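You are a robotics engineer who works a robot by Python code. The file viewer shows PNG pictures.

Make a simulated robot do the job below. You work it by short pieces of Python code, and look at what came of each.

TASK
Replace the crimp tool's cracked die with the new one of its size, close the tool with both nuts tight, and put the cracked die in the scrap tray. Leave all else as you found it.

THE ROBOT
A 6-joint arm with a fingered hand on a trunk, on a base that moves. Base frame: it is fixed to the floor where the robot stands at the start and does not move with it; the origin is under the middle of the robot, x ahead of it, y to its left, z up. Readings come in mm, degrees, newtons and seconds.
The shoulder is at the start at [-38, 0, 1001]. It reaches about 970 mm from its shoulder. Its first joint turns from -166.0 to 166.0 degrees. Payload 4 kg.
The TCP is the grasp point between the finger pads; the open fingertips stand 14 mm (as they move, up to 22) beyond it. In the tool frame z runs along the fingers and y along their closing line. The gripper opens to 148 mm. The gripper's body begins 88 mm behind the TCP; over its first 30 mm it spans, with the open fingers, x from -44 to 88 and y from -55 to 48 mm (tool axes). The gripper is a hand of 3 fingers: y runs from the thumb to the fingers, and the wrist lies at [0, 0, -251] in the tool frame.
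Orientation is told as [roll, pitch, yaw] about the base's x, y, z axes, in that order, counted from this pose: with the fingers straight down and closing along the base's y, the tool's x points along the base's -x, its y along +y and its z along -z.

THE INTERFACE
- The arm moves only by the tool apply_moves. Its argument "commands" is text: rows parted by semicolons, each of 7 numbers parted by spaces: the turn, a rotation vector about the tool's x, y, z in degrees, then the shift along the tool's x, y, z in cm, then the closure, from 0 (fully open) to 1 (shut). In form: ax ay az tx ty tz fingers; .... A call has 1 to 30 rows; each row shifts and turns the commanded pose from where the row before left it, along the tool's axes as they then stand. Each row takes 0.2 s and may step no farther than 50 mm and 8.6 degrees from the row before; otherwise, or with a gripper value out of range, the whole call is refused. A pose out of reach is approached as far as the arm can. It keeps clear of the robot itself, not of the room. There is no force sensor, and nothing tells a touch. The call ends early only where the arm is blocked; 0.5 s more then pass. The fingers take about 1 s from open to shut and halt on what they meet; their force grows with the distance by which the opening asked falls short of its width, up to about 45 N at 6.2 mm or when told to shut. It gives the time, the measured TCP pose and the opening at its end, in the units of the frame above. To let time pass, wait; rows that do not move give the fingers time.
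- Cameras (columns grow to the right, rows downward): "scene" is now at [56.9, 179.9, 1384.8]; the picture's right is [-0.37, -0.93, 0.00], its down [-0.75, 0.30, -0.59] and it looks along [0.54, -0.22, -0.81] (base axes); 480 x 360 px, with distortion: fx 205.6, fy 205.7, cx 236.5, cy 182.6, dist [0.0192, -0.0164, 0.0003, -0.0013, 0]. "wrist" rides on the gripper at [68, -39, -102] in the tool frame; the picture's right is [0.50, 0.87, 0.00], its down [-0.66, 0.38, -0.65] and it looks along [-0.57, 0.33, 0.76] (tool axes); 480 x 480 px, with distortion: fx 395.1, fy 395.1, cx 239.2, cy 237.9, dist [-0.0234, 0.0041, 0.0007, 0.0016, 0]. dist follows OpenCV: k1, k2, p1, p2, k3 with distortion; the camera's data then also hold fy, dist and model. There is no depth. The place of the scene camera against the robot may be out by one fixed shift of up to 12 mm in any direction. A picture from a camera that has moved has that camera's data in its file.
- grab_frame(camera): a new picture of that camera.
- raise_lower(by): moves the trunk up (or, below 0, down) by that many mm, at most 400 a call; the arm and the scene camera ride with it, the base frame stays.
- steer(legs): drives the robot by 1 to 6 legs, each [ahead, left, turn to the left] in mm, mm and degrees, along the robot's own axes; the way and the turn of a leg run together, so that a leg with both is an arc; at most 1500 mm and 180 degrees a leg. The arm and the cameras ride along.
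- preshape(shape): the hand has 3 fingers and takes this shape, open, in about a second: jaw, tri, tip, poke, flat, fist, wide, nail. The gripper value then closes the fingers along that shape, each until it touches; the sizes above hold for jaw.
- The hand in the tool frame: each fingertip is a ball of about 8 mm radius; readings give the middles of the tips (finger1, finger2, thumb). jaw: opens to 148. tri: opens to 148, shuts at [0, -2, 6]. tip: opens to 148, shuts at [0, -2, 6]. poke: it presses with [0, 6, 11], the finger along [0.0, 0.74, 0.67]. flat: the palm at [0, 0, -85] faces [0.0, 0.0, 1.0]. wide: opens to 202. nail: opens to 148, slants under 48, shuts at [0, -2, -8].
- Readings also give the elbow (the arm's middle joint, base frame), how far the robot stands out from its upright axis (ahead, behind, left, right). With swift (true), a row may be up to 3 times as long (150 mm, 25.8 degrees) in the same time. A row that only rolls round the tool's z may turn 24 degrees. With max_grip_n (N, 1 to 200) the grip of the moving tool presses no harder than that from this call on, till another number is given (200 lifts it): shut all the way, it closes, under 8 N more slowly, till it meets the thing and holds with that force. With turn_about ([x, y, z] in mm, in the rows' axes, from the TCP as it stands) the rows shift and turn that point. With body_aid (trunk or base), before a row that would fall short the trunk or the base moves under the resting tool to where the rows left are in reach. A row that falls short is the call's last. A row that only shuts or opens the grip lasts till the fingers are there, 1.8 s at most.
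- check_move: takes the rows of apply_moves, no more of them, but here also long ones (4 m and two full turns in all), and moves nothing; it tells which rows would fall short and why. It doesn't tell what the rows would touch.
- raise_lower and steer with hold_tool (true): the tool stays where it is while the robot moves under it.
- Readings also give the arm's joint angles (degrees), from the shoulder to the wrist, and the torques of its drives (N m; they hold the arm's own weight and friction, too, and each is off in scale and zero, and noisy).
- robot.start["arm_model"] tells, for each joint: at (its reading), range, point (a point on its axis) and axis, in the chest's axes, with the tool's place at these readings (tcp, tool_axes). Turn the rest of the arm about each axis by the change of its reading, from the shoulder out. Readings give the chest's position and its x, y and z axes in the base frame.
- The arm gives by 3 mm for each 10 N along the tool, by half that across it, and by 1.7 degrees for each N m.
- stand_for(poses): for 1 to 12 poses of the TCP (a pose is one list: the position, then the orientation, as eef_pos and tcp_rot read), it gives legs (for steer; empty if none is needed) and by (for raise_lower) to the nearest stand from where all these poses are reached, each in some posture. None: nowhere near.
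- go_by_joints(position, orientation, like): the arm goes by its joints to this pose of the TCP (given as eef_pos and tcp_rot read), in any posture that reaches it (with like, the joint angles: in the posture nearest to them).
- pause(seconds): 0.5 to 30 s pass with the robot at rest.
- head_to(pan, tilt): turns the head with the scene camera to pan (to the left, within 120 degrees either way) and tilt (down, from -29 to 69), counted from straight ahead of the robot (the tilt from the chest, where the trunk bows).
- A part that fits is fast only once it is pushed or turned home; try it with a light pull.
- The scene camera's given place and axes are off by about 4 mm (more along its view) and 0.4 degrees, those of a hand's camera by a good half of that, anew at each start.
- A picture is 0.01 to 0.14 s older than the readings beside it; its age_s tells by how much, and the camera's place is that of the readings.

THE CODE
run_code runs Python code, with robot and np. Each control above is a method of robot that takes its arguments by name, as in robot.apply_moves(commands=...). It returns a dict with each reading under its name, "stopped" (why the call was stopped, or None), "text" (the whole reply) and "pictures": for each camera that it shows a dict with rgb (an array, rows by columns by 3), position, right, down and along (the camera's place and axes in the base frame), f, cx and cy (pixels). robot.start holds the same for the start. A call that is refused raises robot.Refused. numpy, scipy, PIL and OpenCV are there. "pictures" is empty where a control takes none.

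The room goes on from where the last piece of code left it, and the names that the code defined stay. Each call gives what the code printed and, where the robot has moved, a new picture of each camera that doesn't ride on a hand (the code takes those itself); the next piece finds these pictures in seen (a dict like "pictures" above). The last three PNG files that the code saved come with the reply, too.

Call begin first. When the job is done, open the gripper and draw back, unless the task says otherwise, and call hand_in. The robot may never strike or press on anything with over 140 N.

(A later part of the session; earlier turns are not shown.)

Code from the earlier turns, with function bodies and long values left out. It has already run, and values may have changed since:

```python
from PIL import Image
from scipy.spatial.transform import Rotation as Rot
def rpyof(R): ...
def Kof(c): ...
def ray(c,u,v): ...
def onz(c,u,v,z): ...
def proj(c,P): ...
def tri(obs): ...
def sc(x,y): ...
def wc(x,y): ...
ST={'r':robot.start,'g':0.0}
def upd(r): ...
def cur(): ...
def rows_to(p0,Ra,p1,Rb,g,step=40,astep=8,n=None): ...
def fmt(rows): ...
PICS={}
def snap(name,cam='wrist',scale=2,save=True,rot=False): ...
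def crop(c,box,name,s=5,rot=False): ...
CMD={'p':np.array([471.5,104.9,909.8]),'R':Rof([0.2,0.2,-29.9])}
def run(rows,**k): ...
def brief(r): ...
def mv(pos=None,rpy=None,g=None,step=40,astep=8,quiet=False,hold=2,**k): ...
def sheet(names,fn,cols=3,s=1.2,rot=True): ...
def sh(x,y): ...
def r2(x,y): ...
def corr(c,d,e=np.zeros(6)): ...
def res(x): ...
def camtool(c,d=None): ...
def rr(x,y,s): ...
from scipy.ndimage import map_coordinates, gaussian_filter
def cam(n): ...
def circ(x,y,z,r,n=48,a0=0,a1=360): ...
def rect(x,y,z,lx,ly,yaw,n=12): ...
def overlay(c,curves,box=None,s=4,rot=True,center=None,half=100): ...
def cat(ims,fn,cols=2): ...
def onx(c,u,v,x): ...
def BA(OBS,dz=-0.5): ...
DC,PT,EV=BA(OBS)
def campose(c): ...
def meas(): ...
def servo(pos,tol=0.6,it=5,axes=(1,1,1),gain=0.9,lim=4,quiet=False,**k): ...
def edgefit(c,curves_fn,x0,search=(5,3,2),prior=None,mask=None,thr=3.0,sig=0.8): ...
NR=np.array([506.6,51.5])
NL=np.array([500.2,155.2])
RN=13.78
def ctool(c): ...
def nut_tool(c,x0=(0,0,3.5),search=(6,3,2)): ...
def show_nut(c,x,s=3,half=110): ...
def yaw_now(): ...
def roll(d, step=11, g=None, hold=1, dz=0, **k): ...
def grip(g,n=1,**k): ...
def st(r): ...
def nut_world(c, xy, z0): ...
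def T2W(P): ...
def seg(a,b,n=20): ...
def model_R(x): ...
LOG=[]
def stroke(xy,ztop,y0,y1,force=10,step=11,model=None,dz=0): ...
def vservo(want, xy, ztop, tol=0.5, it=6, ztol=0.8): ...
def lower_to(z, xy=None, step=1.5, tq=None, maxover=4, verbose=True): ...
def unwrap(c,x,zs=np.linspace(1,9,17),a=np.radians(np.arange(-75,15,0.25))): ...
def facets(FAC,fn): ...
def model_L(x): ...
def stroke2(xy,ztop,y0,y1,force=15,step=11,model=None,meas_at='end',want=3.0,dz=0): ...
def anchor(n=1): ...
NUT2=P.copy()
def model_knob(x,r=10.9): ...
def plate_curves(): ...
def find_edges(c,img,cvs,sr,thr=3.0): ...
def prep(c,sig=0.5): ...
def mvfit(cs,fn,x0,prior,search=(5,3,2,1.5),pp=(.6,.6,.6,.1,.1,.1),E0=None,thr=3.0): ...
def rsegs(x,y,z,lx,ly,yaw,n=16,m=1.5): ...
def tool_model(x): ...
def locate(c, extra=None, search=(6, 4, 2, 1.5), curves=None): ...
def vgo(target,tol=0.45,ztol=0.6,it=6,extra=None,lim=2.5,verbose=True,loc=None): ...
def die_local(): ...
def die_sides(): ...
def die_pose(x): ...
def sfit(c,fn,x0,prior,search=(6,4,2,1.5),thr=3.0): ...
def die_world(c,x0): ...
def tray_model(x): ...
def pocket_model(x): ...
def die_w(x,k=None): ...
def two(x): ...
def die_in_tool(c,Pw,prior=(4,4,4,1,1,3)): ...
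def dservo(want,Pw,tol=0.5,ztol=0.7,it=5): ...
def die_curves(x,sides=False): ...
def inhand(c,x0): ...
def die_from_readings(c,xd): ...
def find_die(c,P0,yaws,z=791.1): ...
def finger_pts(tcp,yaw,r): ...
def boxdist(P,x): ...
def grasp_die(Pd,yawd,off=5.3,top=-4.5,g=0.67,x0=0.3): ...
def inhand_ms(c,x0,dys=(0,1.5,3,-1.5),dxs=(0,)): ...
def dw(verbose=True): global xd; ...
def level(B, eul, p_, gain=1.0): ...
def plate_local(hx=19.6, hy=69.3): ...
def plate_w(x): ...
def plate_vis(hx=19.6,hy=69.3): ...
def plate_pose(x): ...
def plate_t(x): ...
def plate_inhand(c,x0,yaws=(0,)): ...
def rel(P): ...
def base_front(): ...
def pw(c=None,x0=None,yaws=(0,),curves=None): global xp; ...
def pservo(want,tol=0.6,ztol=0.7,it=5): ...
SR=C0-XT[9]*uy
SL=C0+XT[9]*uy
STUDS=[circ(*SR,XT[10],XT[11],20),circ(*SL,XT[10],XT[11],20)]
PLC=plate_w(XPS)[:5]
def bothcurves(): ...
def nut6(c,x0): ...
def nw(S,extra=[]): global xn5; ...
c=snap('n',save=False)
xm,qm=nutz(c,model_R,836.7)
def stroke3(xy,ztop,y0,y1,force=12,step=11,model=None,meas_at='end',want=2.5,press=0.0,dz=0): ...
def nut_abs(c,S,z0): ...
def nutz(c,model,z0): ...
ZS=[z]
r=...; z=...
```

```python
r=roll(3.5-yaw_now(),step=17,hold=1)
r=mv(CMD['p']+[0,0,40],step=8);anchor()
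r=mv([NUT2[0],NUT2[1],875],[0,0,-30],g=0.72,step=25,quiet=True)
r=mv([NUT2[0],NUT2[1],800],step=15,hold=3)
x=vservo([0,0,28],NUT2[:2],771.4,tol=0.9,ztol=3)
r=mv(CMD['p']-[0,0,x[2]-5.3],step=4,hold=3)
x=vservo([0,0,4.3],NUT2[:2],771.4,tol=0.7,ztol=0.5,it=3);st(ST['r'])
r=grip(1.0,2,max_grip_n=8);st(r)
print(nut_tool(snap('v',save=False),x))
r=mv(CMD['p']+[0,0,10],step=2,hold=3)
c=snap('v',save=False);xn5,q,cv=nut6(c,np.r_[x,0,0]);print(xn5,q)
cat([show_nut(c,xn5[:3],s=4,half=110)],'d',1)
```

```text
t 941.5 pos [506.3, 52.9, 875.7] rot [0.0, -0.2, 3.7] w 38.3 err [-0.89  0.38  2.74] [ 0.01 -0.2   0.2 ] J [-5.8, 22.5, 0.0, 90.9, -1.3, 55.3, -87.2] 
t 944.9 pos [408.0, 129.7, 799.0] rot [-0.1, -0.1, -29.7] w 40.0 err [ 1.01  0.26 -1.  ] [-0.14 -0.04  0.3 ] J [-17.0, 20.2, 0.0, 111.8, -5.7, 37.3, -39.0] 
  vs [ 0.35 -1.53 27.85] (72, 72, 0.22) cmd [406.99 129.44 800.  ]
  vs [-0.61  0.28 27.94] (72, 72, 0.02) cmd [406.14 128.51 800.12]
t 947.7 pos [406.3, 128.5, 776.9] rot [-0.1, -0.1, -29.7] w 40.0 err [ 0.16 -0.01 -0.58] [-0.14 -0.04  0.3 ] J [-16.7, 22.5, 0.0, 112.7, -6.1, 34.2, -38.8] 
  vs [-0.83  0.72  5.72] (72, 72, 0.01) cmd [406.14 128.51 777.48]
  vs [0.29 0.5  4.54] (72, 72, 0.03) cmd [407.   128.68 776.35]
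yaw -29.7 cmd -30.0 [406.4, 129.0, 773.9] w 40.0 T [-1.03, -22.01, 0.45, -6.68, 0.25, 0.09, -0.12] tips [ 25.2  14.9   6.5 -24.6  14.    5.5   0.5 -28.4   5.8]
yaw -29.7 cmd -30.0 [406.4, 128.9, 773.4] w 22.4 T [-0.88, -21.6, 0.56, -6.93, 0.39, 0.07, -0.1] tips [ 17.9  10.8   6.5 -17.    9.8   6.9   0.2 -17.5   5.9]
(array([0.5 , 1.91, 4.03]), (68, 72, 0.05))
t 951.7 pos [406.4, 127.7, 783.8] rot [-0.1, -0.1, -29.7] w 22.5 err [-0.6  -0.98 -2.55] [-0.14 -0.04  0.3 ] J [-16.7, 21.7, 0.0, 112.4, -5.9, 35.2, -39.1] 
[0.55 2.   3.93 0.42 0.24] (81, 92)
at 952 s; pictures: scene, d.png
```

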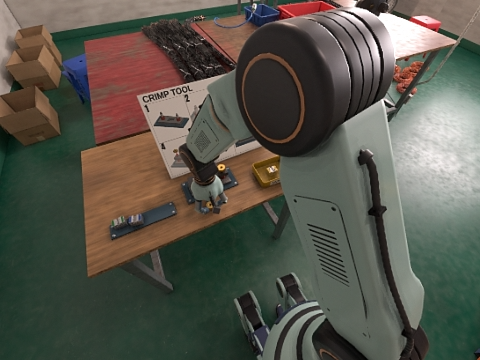

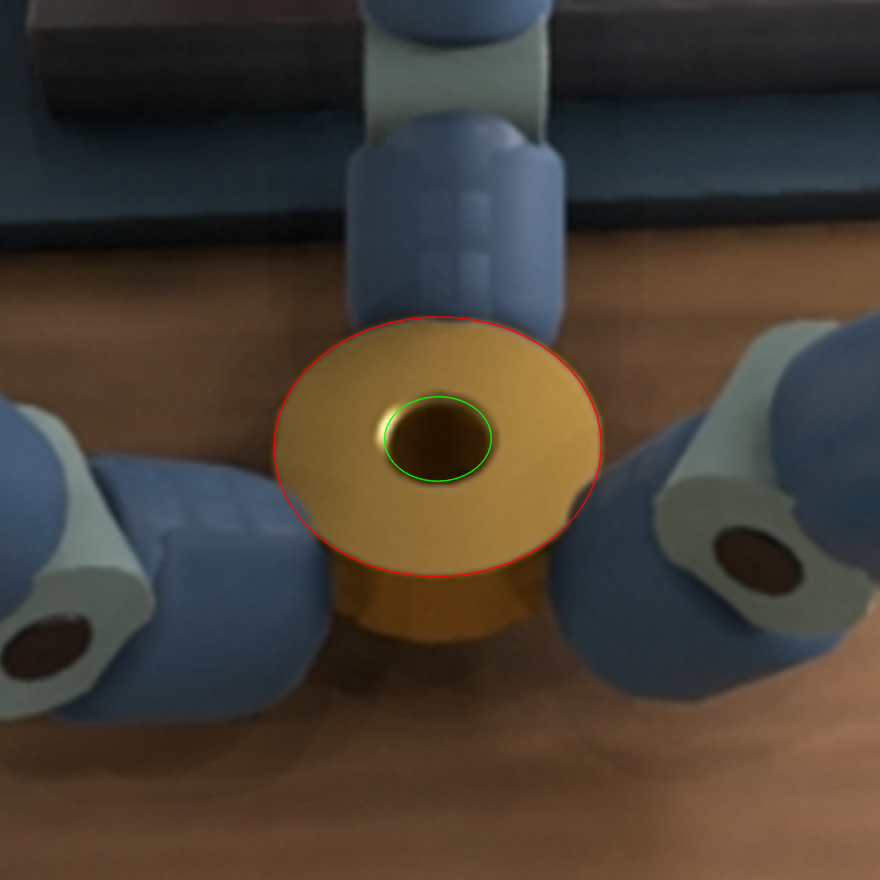

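```python
r=mv(CMD['p']+[0,0,90],step=12,quiet=True);anchor()
r=mv([SL[0]-0.5,SL[1]-1.5,872],[0,0,-26.5],step=15,hold=4)
B,top,p_,c2,cv=nw(SL,STUDS[1:])
ims=[overlay(c2,bothcurves()+STUDS+cv,s=3,center=np.r_[SL,835],half=150)]
r=mv(CMD['p']+np.r_[SL-B[:2],830-B[2]],step=4,hold=4,quiet=True)
for i in range(6):
    B,top,p_,c2,cv=nw(SL)
    e=np.r_[SL,827.3]-B
    if np.abs(e[:2]).max()<0.55 and abs(e[2])<1.0: break
    mv(CMD['p']+np.clip(e,-3,3)*[.5,.5,.8],quiet=True,step=1,hold=3)
z0=xn5[2];t0=ST['r']['joint torques'][1]
for i in range(8):
    e=SL-B[:2];e=np.where(np.abs(e)>0.4,e*0.4,0)
    mv(CMD['p']+np.r_[np.clip(e,-.5,.5),-1.0],quiet=True,step=0.6,hold=3)
    B,top,p_,c2,cv=nw(SL)
    if ST['r']['joint torques'][1]>t0+2 or xn5[2]<z0-0.8 or top[2]<836: break
ims.append(overlay(c2,bothcurves()+cv,s=3,center=np.r_[SL,835],half=150));cat(ims,'c')
```

```text
t 956.1 pos [500.6, 152.9, 871.0] rot [0.2, -0.2, -26.5] w 22.4 err [ 0.14 -1.   -1.  ] [ 0.09 -0.27  0.  ] J [-16.9, 25.0, 0.0, 87.8, -3.9, 56.1, -44.8] 
TCP [  1.43  -2.15 871.46] | hand [-0.05  2.12  4.22  0.15  0.99] (81, 92) | top 867.24 bottom [  2.31  -0.16 854.94] tilt [-0.64  0.48] T [-1.01, -25.25] -8.32 -0.06
TCP [ -1.16  -2.25 847.02] | hand [0.57 1.99 4.41 0.61 1.42] (81, 92) | top 842.62 bottom [ -1.03  -0.12 830.32] tilt [-1.28  0.36] T [-0.83, -25.25] -8.75 -0.05
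TCP [ -1.46  -2.75 845.4 ] | hand [ 0.61  1.71  3.84 -0.66  0.91] (80, 92) | top 841.57 bottom [ -1.26  -0.67 829.27] tilt [-0.18  1.21] T [-0.95, -25.32] -8.63 -0.05
TCP [ -0.07  -2.05 842.66] | hand [ 0.6   1.69  3.77 -0.71  0.9 ] (81, 92) | top 838.90 bottom [  0.12   0.02 826.6 ] tilt [-0.24  1.27] T [-1.02, -25.69] -8.38 -0.07
TCP [ -0.08  -2.03 842.66] | hand [ 0.71  1.62  3.75 -0.81  0.7 ] (80, 92) | top 838.91 bottom [  0.02   0.01 826.62] tilt [-0.02  1.25] T [-1.14, -25.05] -8.5 -0.1
TCP [  0.1   -2.06 841.55] | hand [ 0.68  1.65  3.74 -0.81  0.68] (80, 92) | top 837.82 bottom [  0.26   0.03 825.52] tilt [0.05 1.33] T [-1.01, -25.22] -8.28 -0.04
TCP [  0.36  -2.25 840.62] | hand [0.59 2.06 3.65 0.53 0.66] (81, 92) | top 836.98 bottom [  0.64  -0.09 824.68] tilt [-0.59  0.17] T [-1.11, -24.41] -7.78 -0.09
TCP [  0.45  -2.04 840.16] | hand [0.65 1.85 3.15 0.45 0.6 ] (82, 92) | top 837.01 bottom [  0.62  -0.06 824.71] tilt [-0.45  0.13] T [-1.8, -22.4] -7.7 -0.07
at 965 s; pictures: scene, c.png
```

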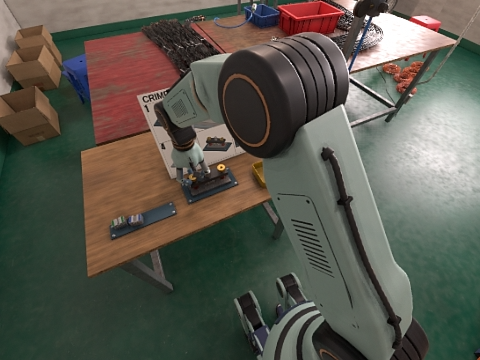

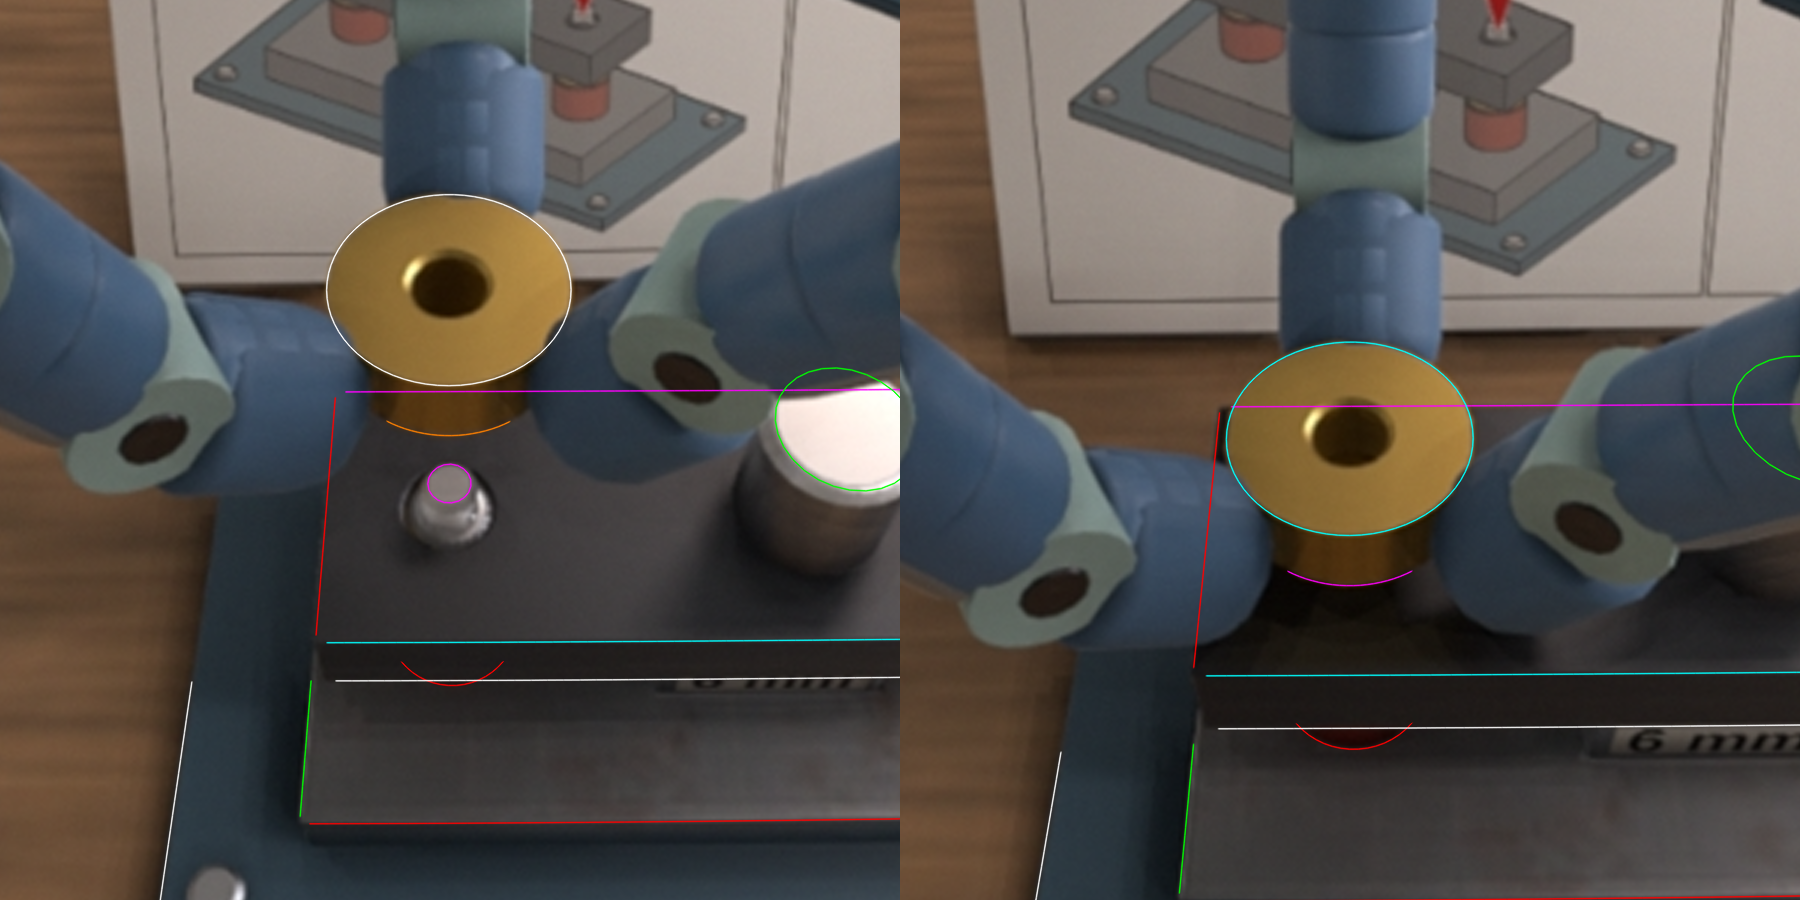

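```python
off=np.array([xn5[0],xn5[1],0])
Rn=Rot.from_euler('z',-60,degrees=True).as_matrix()@CMD['R']
r=mv(CMD['p']+CMD['R']@off-Rn@off,Rn,astep=6,hold=2);st(r)
mv(CMD['p']+[0,0,1.2],quiet=True)
r=grip(0.73,2)
z=837.3;ZS=[]
for i in range(5):
    z,r=stroke3(SL,z,-23.5,-89.5,model=SL,meas_at='start',want=2.0,press=1.2,force=10);ZS.append(z)
    if abs(r['joint torques'][0])>5: break
cat([overlay(corr(c,DC),[],s=4,center=np.r_[NL,825],half=80) for c in LOG[-2:]],'c')
```

```text
t 967.9 pos [497.6, 154.5, 839.2] rot [0.0, 0.2, -86.5] w 22.7 err [ 0.12 -1.14  0.12] [ 0.2   0.01 -0.  ] J [-16.8, 27.2, 0.0, 89.8, -3.9, 52.2, 15.4] 
yaw -86.5 cmd -86.5 [497.6, 154.5, 839.2] w 22.7 T [-1.89, -22.82, 0.46, -5.89, 0.81, 0.57, -0.04] tips [ 17.5  10.9   4.8 -17.2  11.4   5.5  -0.2 -17.    5.9]
nutz 837.51  tool [-0.9   0.88  2.11] w 25.0 T -2.7 -23.79 0.0 z 836.8 fing [0.7  0.98]
nutz 837.23  tool [-0.54  0.15  2.28] w 22.6 T -0.76 -24.14 -0.05 z 838.0 fing [-0.56  1.39]
nutz 837.16  tool [0.68 0.5  2.22] w 22.3 T -2.23 -25.47 -0.03 z 838.4 fing [ 2.12 -0.48]
nutz 836.87  tool [0.28 0.04 1.68] w 22.1 T -2.28 -25.92 -0.05 z 836.9 fing [ 0.53 -1.97]
nutz 836.52  tool [0.3  0.66 2.77] w 23.7 T -2.38 -26.08 -0.12 z 837.5 fing [-1.04  0.59]
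at 1010 s; pictures: scene, c.png
```

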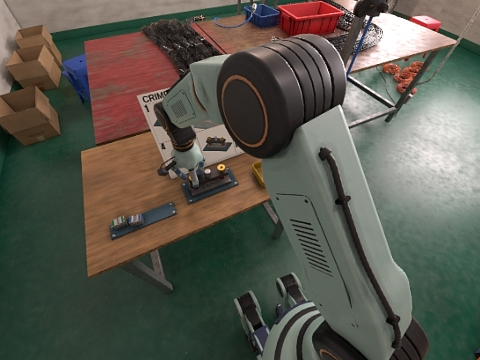

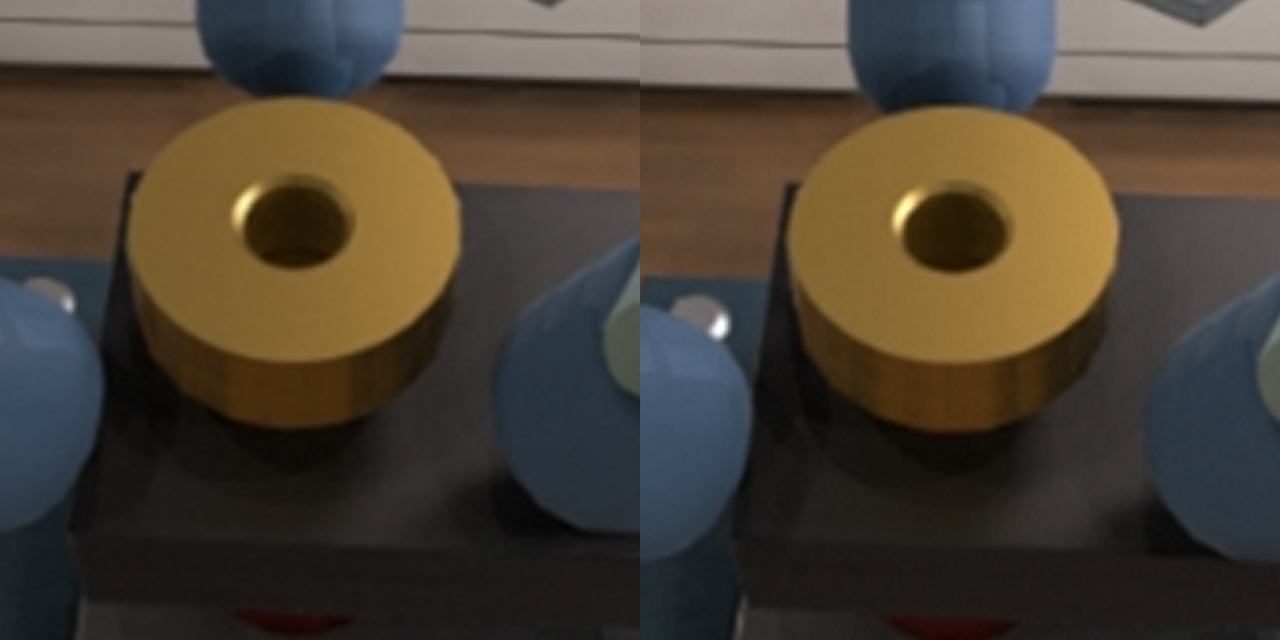

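```python
for i in range(16):
    z,r=stroke3(SL,z-0.2,-23.5,-89.5,model=SL,meas_at='start',want=max(2.0,836.4-z),dz=-0.2,force=12);ZS.append(z)
    if abs(r['joint torques'][0])>5 or z<833.7 or (len(ZS)>3 and ZS[-4]-ZS[-1]<0.2): break
cat([overlay(corr(c,DC),[],s=4,center=np.r_[NL,825],half=80) for c in LOG[-2:]],'c')
```

```text
nutz 836.43  tool [ 0.13 -0.37  2.28] w 23.4 T -2.74 -28.72 -0.06 z 837.1 fing [-0.09  0.08]
nutz 836.26  tool [0.11 0.67 2.74] w 26.6 T -0.95 -24.73 -0.07 z 837.0 fing [1.01 0.51]
nutz 835.95  tool [ 0.13 -0.14  2.43] w 21.6 T -1.42 -26.24 -0.08 z 837.4 fing [-2.77 -2.96]
nutz 835.66  tool [-0.33  0.33  2.73] w 21.6 T -1.11 -28.26 -0.09 z 836.8 fing [-3.3  -2.74]
nutz 835.44  tool [ 0.43 -0.22  2.27] w 22.7 T -2.71 -28.42 -0.09 z 836.9 fing [0.58 4.09]
nutz 835.35  tool [-0.28  0.04  2.31] w 24.7 T -2.41 -27.42 -0.04 z 836.6 fing [ 0.85 -0.4 ]
nutz 835.06  tool [-0.09  0.11  2.62] w 24.5 T -1.78 -27.7 -0.1 z 837.4 fing [ 3.26 -1.85]
nutz 834.88  tool [-0.67  0.15  1.73] w 23.3 T -1.36 -25.01 -0.04 z 834.7 fing [-0.98 -1.21]
nutz 834.47  tool [-0.58  0.34  2.36] w 24.1 T -0.12 -26.64 -0.08 z 836.6 fing [-1.27  0.29]
nutz 834.29  tool [0.36 0.66 2.1 ] w 27.1 T -0.89 -24.87 -0.13 z 834.2 fing [-1.89  1.22]
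nutz 834.11  tool [ 0.31 -0.26  2.93] w 25.7 T -2.37 -24.33 -0.08 z 835.1 fing [-3.72  2.6 ]
nutz 833.96  tool [ 0.22 -0.8   2.63] w 24.1 T -1.74 -25.44 -0.14 z 834.6 fing [-0.64 -0.61]
nutz 833.66  tool [0.73 0.37 2.82] w 22.4 T -2.75 -25.38 -0.05 z 834.8 fing [ 0.42 -0.1 ]
at 1097 s; pictures: scene, c.png
```

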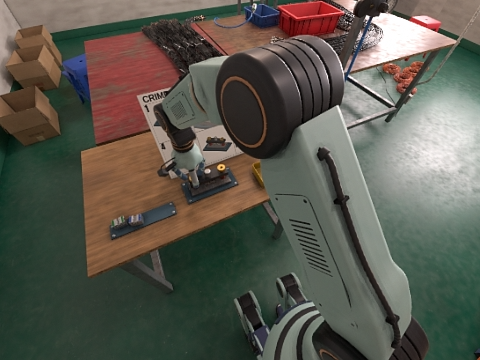

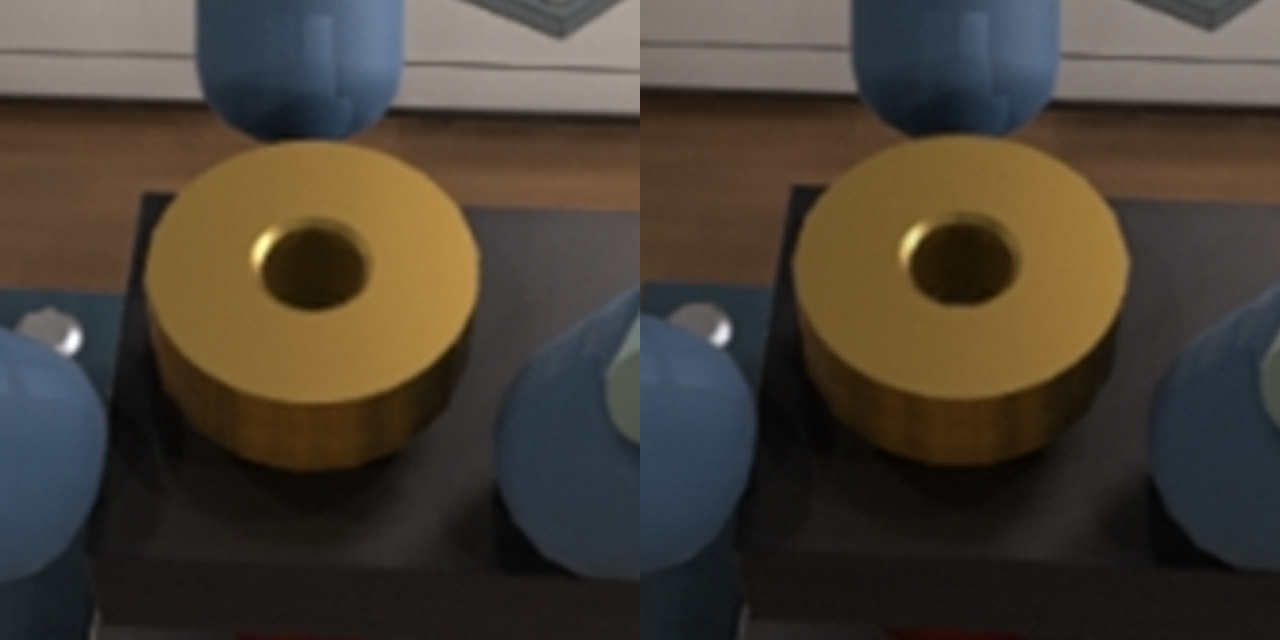

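```python
def center_on(xy,ztop,want):
    for k in range(4):
        c=snap('n',save=False);x,P,q=nut_world(c,xy,ztop)
        e=campose(c)[1]@(x-[0,0,want]);e=np.clip(e,-2,2)
        if np.abs(e[:2]).max()<0.7 and abs(e[2])<0.8: break
        e[:2]*=0.55;e[2]=0.7*e[2] if abs(e[2])>0.5 else 0
        mv(CMD['p']+e,quiet=True,hold=2)
    return x,c
def tighten(xy,ztop,y0,y1,force,stop=0.35,step=6,want=3.2,meas_at='start'):
    if abs(y0-yaw_now())>.1: roll(y0-yaw_now(),step=17,hold=3)
    x,c=center_on(xy,ztop,want)
    if meas_at=='start': z=nut_abs(c,xy,ztop)[0];LOG.append(c);print('z before %.2f'%z,x)
    r=grip(1.0,2,max_grip_n=force)
    out=[];FA=[snap('f',save=False)]
    n=int(round(abs(y1-y0)/step))
    for i in range(n):
        r=roll(-step,step=step,hold=1)
        tips=np.array(r['fingertips']);ang=np.degrees(np.arctan2(tips[:2,1],tips[:2,0]))-[30,150]
        out.append((round(yaw_now()),r['joint torques'][-1],r['joint torques'][0],int(round(ang[0])),int(round(ang[1]))))
        FA.append(snap('f',save=False))
        if r['joint torques'][-1]>stop or abs(r['joint torques'][0])>7 or np.abs(ang).max()>28: break
    print(out)
    grip(0.74,2)
    if meas_at=='end':
        roll(y1-yaw_now(),step=17,hold=3);c=snap('n',save=False);z=nut_abs(c,xy,ztop)[0];LOG.append(c);print('z after %.2f'%z,x)
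    return z,out,FA
z=833.45
for k in range(5):
    z,out,FA=tighten(SL,z,-23.5,-89.5,18,stop=0.15)
    if max(o[1] for o in out)>0.1 or len(out)<11: break
cat([overlay(ctool(c),[],s=3,center=[0,0,3],half=110) for c in (FA[0],FA[len(FA)//2],FA[-1])],'c',3)
```

```text
z before 833.44 [0.08 0.36 2.66]
[(-30, -0.09, -2.22, 3, -1), (-36, -0.05, -1.54, 3, -1), (-42, -0.07, -2.3, 3, -1), (-48, -0.06, -1.91, 3, -1), (-54, -0.04, -2.27, 3, -1), (-60, -0.02, -2.84, 3, -1), (-66, -0.08, -1.48, 3, -1), (-72, -0.08, -1.26, 3, -1), (-78, -0.05, -2.72, 3, -1), (-84, 0.0, -3.01, 3, -1), (-90, -0.09, -4.23, 3, -1)]
z before 833.18 [ 0.18 -0.32  3.49]
[(-30, -0.03, -1.13, 1, -3), (-36, -0.01, -1.97, 1, 1), (-42, -0.1, -1.93, 1, 1), (-48, -0.04, -1.3, 1, -3), (-54, -0.03, -1.34, 1, -3), (-60, 0.01, -0.98, 1, -3), (-66, -0.04, -1.24, 1, -3), (-72, -0.07, -1.65, 7, -3), (-78, -0.04, -1.06, 3, -3), (-84, -0.06, -2.32, 3, -3), (-90, -0.06, -2.42, 6, -5)]
z before 833.08 [-0.46 -0.11  3.23]
[(-30, -0.01, -1.66, -3, -1), (-36, -0.08, -1.18, -4, -1), (-42, -0.04, -1.03, -1, -1), (-48, -0.03, -1.2, -1, 1), (-54, -0.01, -1.03, -1, -2), (-60, -0.08, -0.68, -1, 1), (-66, -0.12, 0.39, -1, 1), (-72, -0.1, -0.89, -1, 1), (-78, -0.08, -1.32, -3, 1), (-84, -0.1, -1.31, -3, 1), (-90, -0.11, -1.44, -3, 1)]
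z before 832.77 [-6.27  3.51  1.95]
[(-30, -0.76, 1.74, -8, -2), (-36, -0.6, 3.6, -40, -16)]
at 1143 s; pictures: scene, c.png
```

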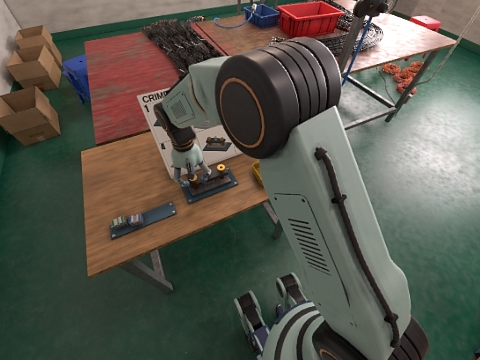

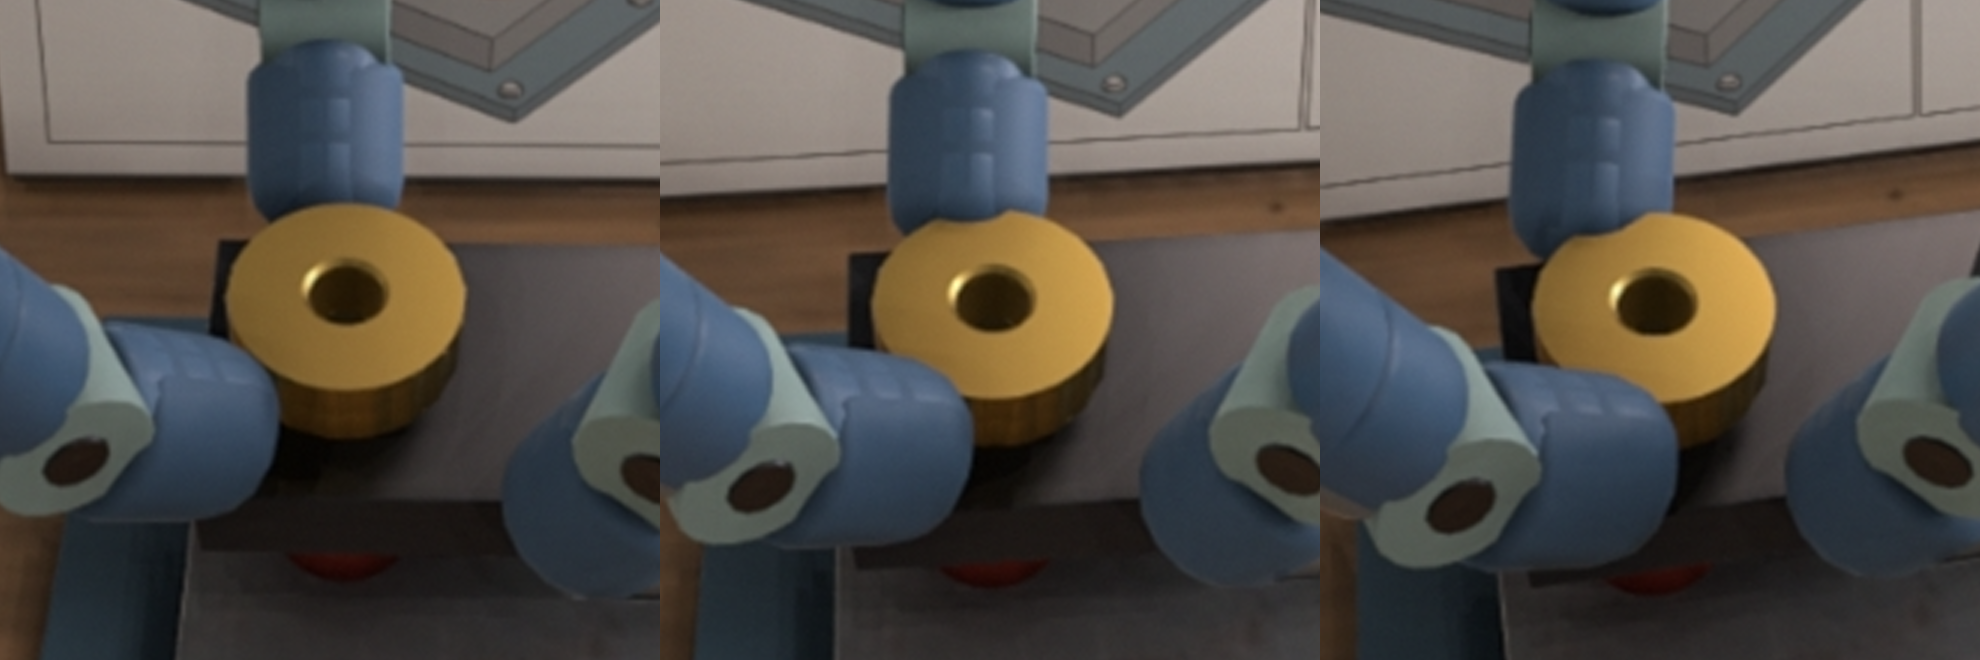

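```python
st(ST['r']);print(CMD['p'],meas())
r=mv(CMD['p']+[0,0,5],step=1.5,hold=3);st(r)
r=mv([SL[0],SL[1],CMD['p'][2]],step=1.5,hold=3);st(r)
roll(-23.5-yaw_now(),step=8,hold=3)
x,c=center_on(SL,832.8,7.0);print(x,CMD['p'],meas())
z,c2=nut_abs(c,SL,832.8);print(z)
cat([overlay(c2,base_front()+PLC,s=3,center=np.r_[SL,825],half=160)],'c',1)
```

```text
yaw -35.6 cmd -35.5 [500.9, 154.6, 835.4] w 42.5 T [-2.06, -30.69, 0.44, -17.04, -0.04, -3.01, -0.39] tips [ 23.7  13.3   6.8 -22.8  13.4   6.1   0.  -34.5   6.5]
[504.52 156.59 835.44] [500.73 154.09 835.76]
t 1144.8 pos [506.1, 156.9, 842.6] rot [-0.1, -0.1, -35.2] w 38.0 err [1.58 0.31 2.16] [-0.14 -0.02  0.3 ] J [-16.9, 28.0, 0.0, 87.6, -4.2, 53.7, -35.7] 
yaw -35.2 cmd -35.5 [506.1, 156.9, 842.6] w 38.0 T [-1.03, -24.8, 0.82, -8.16, 0.28, 0.08, -0.08] tips [ 23.7  13.3   6.8 -23.9  13.8   5.8   0.  -27.4   5.7]
t 1146.1 pos [502.4, 155.7, 842.3] rot [-0.1, -0.1, -35.2] w 38.0 err [1.44 0.3  1.86] [-0.14 -0.02  0.3 ] J [-16.9, 27.6, 0.0, 88.5, -4.2, 53.2, -35.7] 
yaw -35.2 cmd -35.5 [502.4, 155.7, 842.3] w 38.0 T [-0.67, -24.79, 0.47, -8.64, 0.25, 0.17, -0.06] tips [ 23.7  13.3   6.8 -23.9  13.8   5.8   0.  -27.4   5.7]
[-0.03  0.06  8.26] [499.81 156.81 836.  ] [500.93 155.79 838.56]
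832.8123134206606
at 1150 s; pictures: scene, c.png
```

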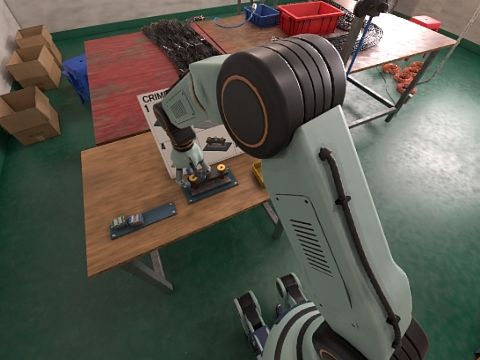

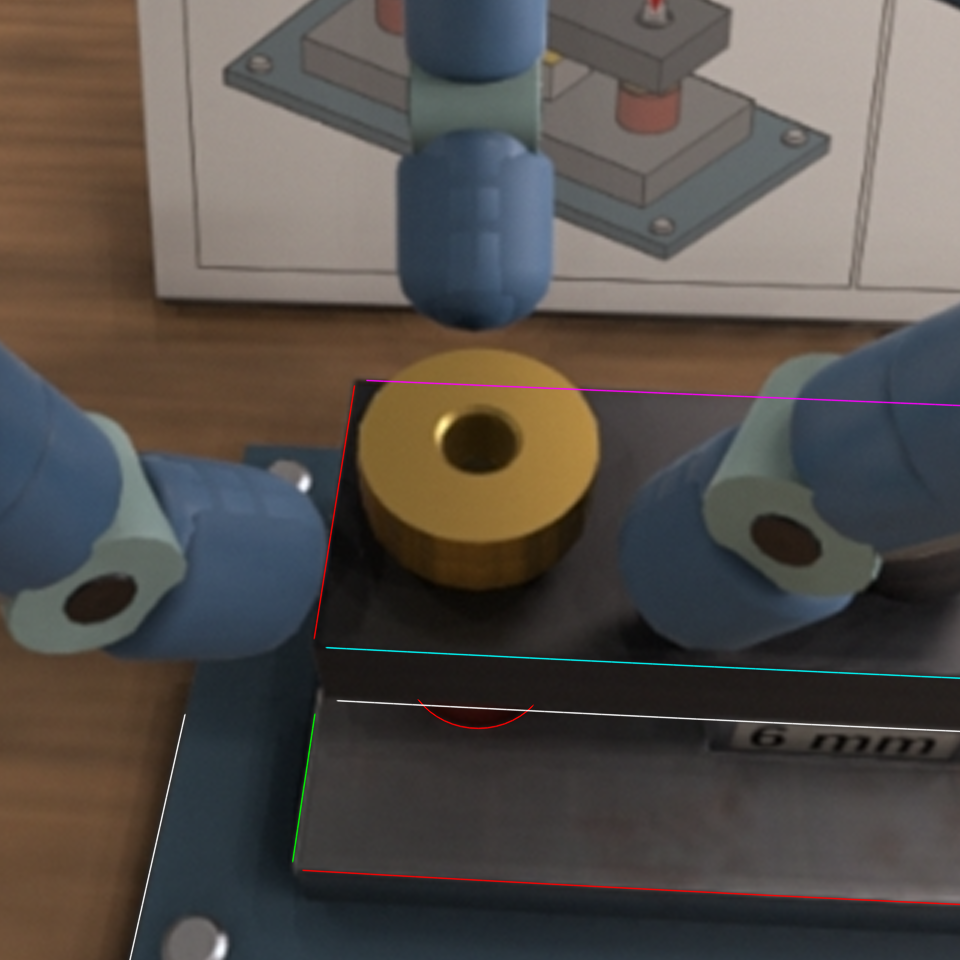

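```python
def tighten(xy,ztop,y0,y1,force,stop=0.35,step=6,want=3.6,meas_at='start',angmax=28):
    if abs(y0-yaw_now())>.1: roll(y0-yaw_now(),step=17,hold=3)
    x,c=center_on(xy,ztop,7.5)
    if meas_at=='start': z=nut_abs(c,xy,ztop)[0];LOG.append(c)
    mv(CMD['p']-[0,0,x[2]-want-0.3],quiet=True,step=1.5,hold=2)
    x,c=center_on(xy,ztop,want)
    if meas_at=='start': print('z before %.2f %.2f'%(z,nut_abs(c,xy,ztop)[0]),x)
    r=grip(1.0,2,max_grip_n=force)
    out=[];FA=[snap('f',save=False)]
    n=int(round(abs(y1-y0)/step))
    for i in range(n):
        r=roll(-step,step=step,hold=1)
        tips=np.array(r['fingertips']);ang=np.degrees(np.arctan2(tips[:2,1],tips[:2,0]))%360-[30,150];ang=(ang+180)%360-180
        out.append((round(yaw_now()),r['joint torques'][-1],r['joint torques'][0],int(round(ang[0])),int(round(ang[1]))))
        FA.append(snap('f',save=False))
        if r['joint torques'][-1]>stop or abs(r['joint torques'][0])>7 or np.abs(ang).max()>angmax: break
    print(out)
    grip(0.74,2)
    mv(CMD['p']+[0,0,4.5],quiet=True,step=2,hold=2)
    if meas_at=='end':
        roll(y1-yaw_now(),step=17,hold=3);c=snap('n',save=False);z=nut_abs(c,xy,ztop)[0];LOG.append(c);print('z after %.2f'%z,x)
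    return z,out,FA
for k in range(3):
    z,out,FA=tighten(SL,z,-23.5,-89.5,18,stop=0.15)
    if max(o[1] for o in out)>0.08 or len(out)<11: break
cat([overlay(ctool(c),[],s=3,center=[0,0,3],half=110) for c in (FA[0],FA[len(FA)//2],FA[-1])],'c',3)
```

```text
z before 832.73 832.81 [0.02 0.51 3.83]
[(-30, -0.07, -1.18, 0, 2), (-36, -0.1, -1.22, 0, 2), (-42, -0.07, -2.17, -2, 6), (-48, -0.01, -1.98, -2, 6), (-54, -0.1, -1.5, -2, 6), (-60, -0.04, -3.28, -2, 7), (-66, -0.03, -2.64, -1, 4), (-72, -0.01, -2.85, -2, 4), (-78, -0.09, -1.45, -3, 4), (-84, -0.04, -2.43, -4, 1), (-90, 0.06, -3.31, -9, -3)]
z before 832.68 832.69 [-0.57 -0.05  4.29]
[(-30, -0.06, -1.66, -3, -2), (-36, 0.09, -1.21, -7, -5), (-42, 0.12, -1.06, -11, 8), (-48, 0.19, 0.46, -11, 7)]
at 1175 s; pictures: scene, c.png
```

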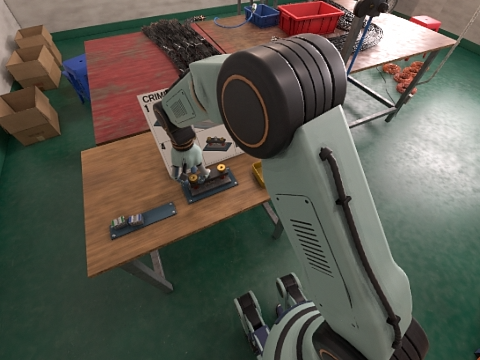

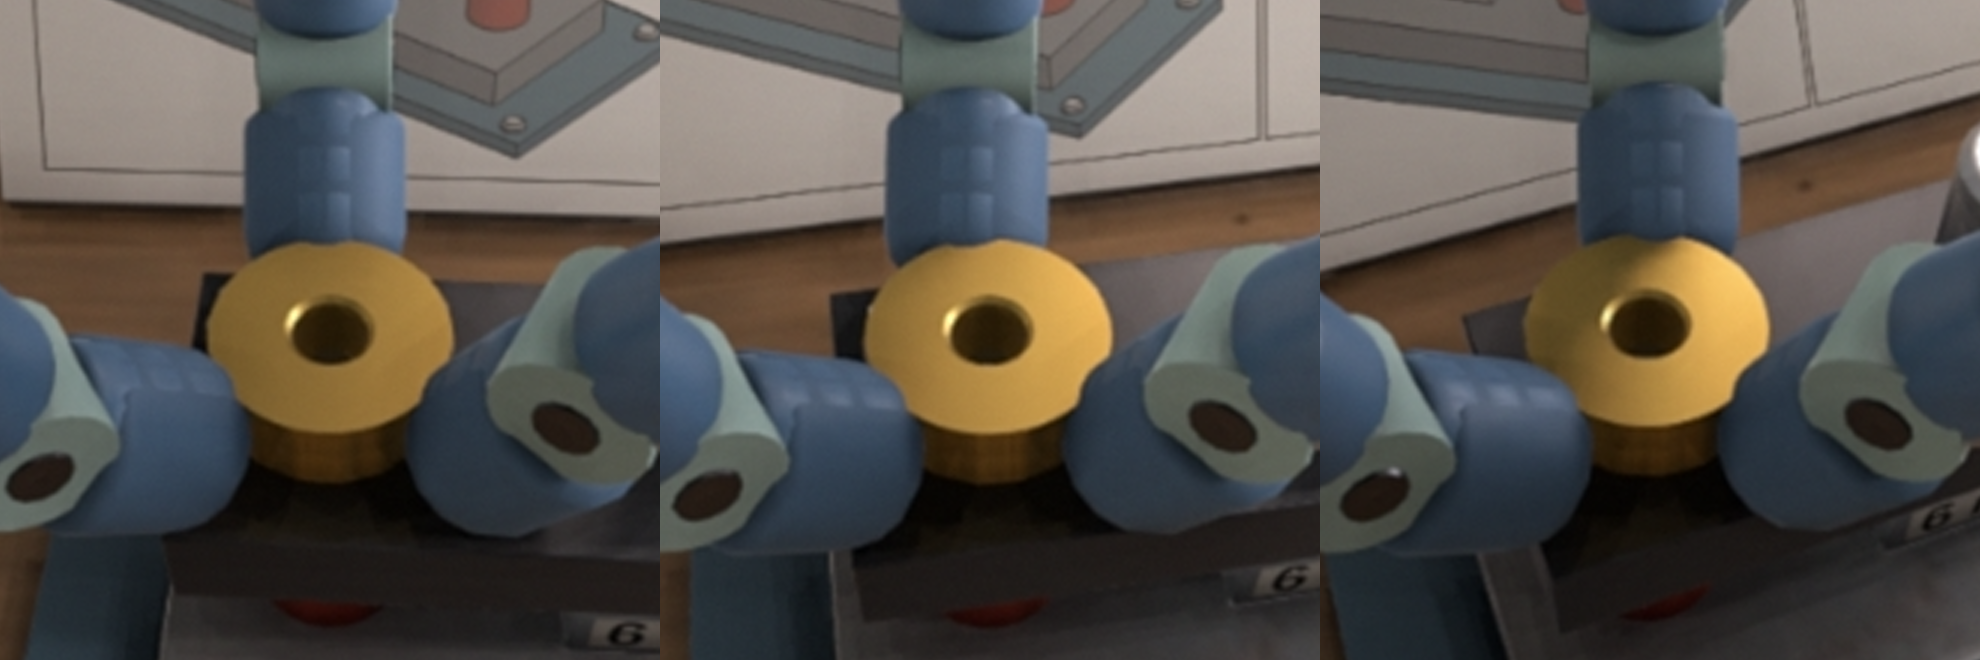

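```python
roll(-56.5-yaw_now(),step=17,hold=1)
r=mv(CMD['p']+[0,0,32],step=8);anchor()
r=mv([SR[0],SR[1],872],[0,0,3.5],step=20,hold=2)
r=mv([SR[0],SR[1],848],step=8,hold=3)
x,c=center_on(SR,833.4,14)
r=mv(CMD['p']-[0,0,x[2]-8],step=2,hold=2)
z=833.4
for k in range(6):
    z,out,FA=tighten(SR,z,36.5,-29.5,18,stop=0.15,meas_at='end')
    if max(o[1] for o in out)>0.1 or len(out)<11: break
cat([overlay(ctool(c),[],s=3,center=[0,0,3],half=110) for c in (FA[0],FA[len(FA)//2],FA[-1])],'c',3)
```

```text
t 1177.5 pos [500.7, 156.8, 870.5] rot [-0.1, 0.0, -56.4] w 39.1 err [ 0.89 -0.01  0.71] [-0.06  0.08  0.1 ] J [-17.3, 25.3, 0.0, 87.3, -4.1, 56.8, -14.3] 
t 1179.6 pos [508.7, 53.1, 871.4] rot [0.1, -0.2, 3.8] w 39.1 err [ 1.33  0.72 -0.6 ] [ 0.11 -0.19  0.3 ] J [-5.8, 23.2, 0.0, 90.6, -1.2, 54.8, -87.5] 
t 1180.9 pos [507.2, 50.9, 846.6] rot [0.1, -0.2, 3.7] w 39.1 err [-0.17 -1.48 -1.4 ] [ 0.11 -0.19  0.2 ] J [-5.7, 24.9, 0.0, 92.0, -1.3, 51.7, -87.3] 
t 1182.2 pos [507.2, 51.6, 841.0] rot [0.1, -0.2, 3.7] w 39.1 err [-0.17 -0.78 -0.97] [ 0.11 -0.19  0.2 ] J [-5.6, 25.3, 0.0, 92.3, -1.3, 51.0, -87.3] 
[(31, -0.07, -0.52, -1, -2), (25, 0.01, -0.91, -3, -2), (19, -0.04, -0.53, 0, 0), (13, -0.07, -0.4, 0, 0), (7, -0.03, -0.1, 0, 0), (1, 0.01, 1.16, 0, 0), (-5, 0.0, 0.22, 0, 0), (-11, -0.07, 0.41, 0, 0), (-17, -0.01, 1.25, 0, 0), (-23, -0.04, 1.14, 0, 0), (-29, -0.07, 1.49, 0, 0)]
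z after 833.11 [ 0.13 -0.05  2.93]
[(31, -0.04, -1.02, -3, -1), (25, -0.09, -2.11, -3, -1), (19, -0.06, -1.54, -3, -1), (13, -0.12, -0.55, -1, 2), (7, -0.04, -0.38, -1, 2), (1, -0.02, -0.58, -1, 2), (-5, -0.03, -0.57, -1, 2), (-11, -0.08, -0.39, -1, 2), (-17, -0.01, 0.16, -1, 2), (-23, -0.11, 1.11, -1, 2), (-29, -0.01, -0.93, -1, 2)]
z after 832.88 [-0.14  0.59  3.61]
[(31, -0.11, -0.35, -2, -1), (25, -0.07, 0.17, -2, -1), (19, -0.03, -0.1, -2, -1), (13, -0.11, 0.03, -2, -1), (7, -0.06, -0.4, -1, 0), (1, -0.03, -0.44, -1, 0), (-5, -0.04, -0.14, -1, 0), (-11, -0.1, -0.79, 1, 0), (-17, -0.02, 0.87, 1, -2), (-23, -0.05, 1.44, 1, -2), (-29, -0.02, 2.6, 1, -2)]
z after 832.72 [-0.13 -0.44  3.72]
[(31, -0.05, -0.55, -5, -3), (25, 0.14, -2.02, -11, -3), (19, 0.15, -1.79, -10, -1), (13, 0.14, -1.19, -13, -1), (7, 0.23, -2.7, -13, 1)]
z after 832.62 [-0.73  0.31  3.52]
at 1242 s; pictures: scene, c.png
```

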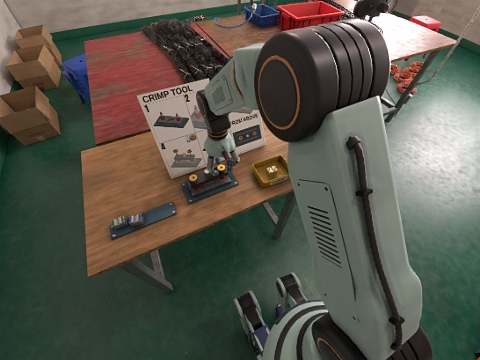

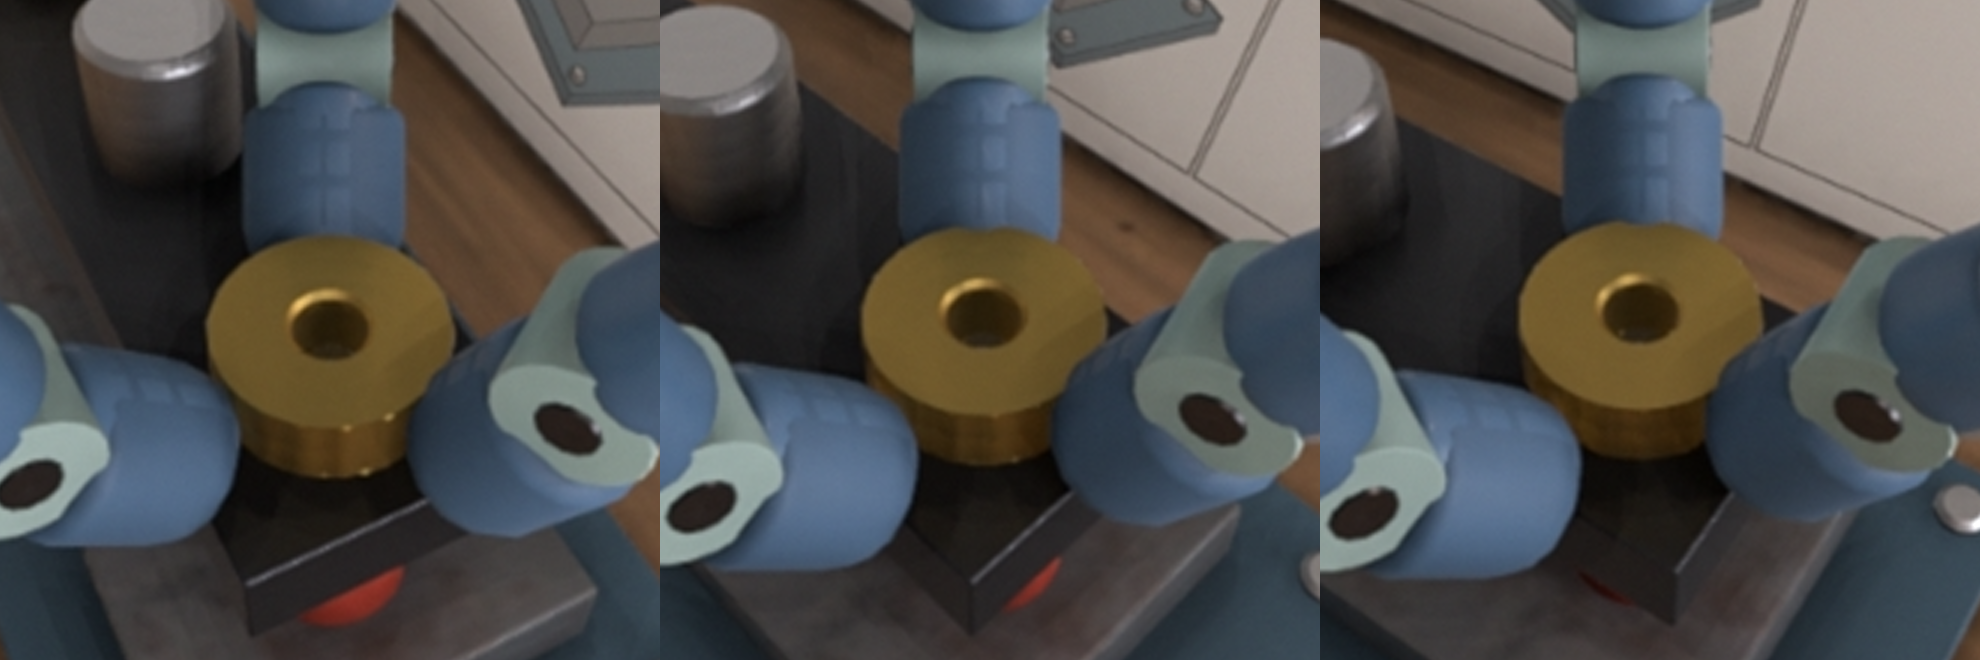

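```python
def facet_strip(c,xy,z):
    zz,c2=nut_abs(c,xy,z)
    cd=c2['position'][:2]-xy;a0=np.degrees(np.arctan2(cd[1],cd[0]));a0=round(a0/30)*30
    a=np.radians(a0+np.arange(-55,55,0.25));out=[]
    for dz in np.linspace(1,9,17):
        uv=proj(c2,np.c_[xy[0]+13.9*np.cos(a),xy[1]+13.9*np.sin(a),np.full(len(a),zz-dz)])
        out.append(sum(map_coordinates(c['rgb'][...,k].astype(float),[uv[:,1],uv[:,0]],order=3) for k in (0,1)))
    g=np.array(out);g=g/gaussian_filter(g,(3,40))
    return np.clip(128+(g-1)*700,0,255)
def strips(cs,xy,fn):
    rows=[]
    for c in cs: rows+=[facet_strip(c,xy,832.7),np.zeros((2,440))]
    im=np.vstack(rows).astype(np.uint8);Image.fromarray(im).resize((1320,im.shape[0]*5),Image.BICUBIC).save(fn+'.png')
n0=len(LOG)
z,out,FA=tighten(SR,z,36.5,-29.5,38,stop=0.45,meas_at='end',step=4,want=3.3,angmax=25)
cat([overlay(ctool(c),[],s=3,center=[0,0,3],half=110) for c in (FA[0],FA[len(FA)//2],FA[-1])],'c',3)
strips([PICS['h3']]+LOG[n0-3:],SR,'d')
```

```text
[(33, -0.06, -0.87, 0, -3), (29, -0.1, -0.44, 1, 3), (25, -0.08, -0.58, 1, -6), (21, -0.08, -0.16, 1, -6), (17, 0.02, 0.14, -1, -7), (13, -0.03, -1.27, -6, -7), (9, 0.09, -1.69, -9, -11), (5, 0.23, -2.72, -9, -11), (1, 0.42, -1.56, -13, -13), (-3, -0.14, -6.84, 28, 94)]
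z after 832.46 [-0.12  0.42  3.68]
at 1260 s; pictures: scene, c.png, d.png
```

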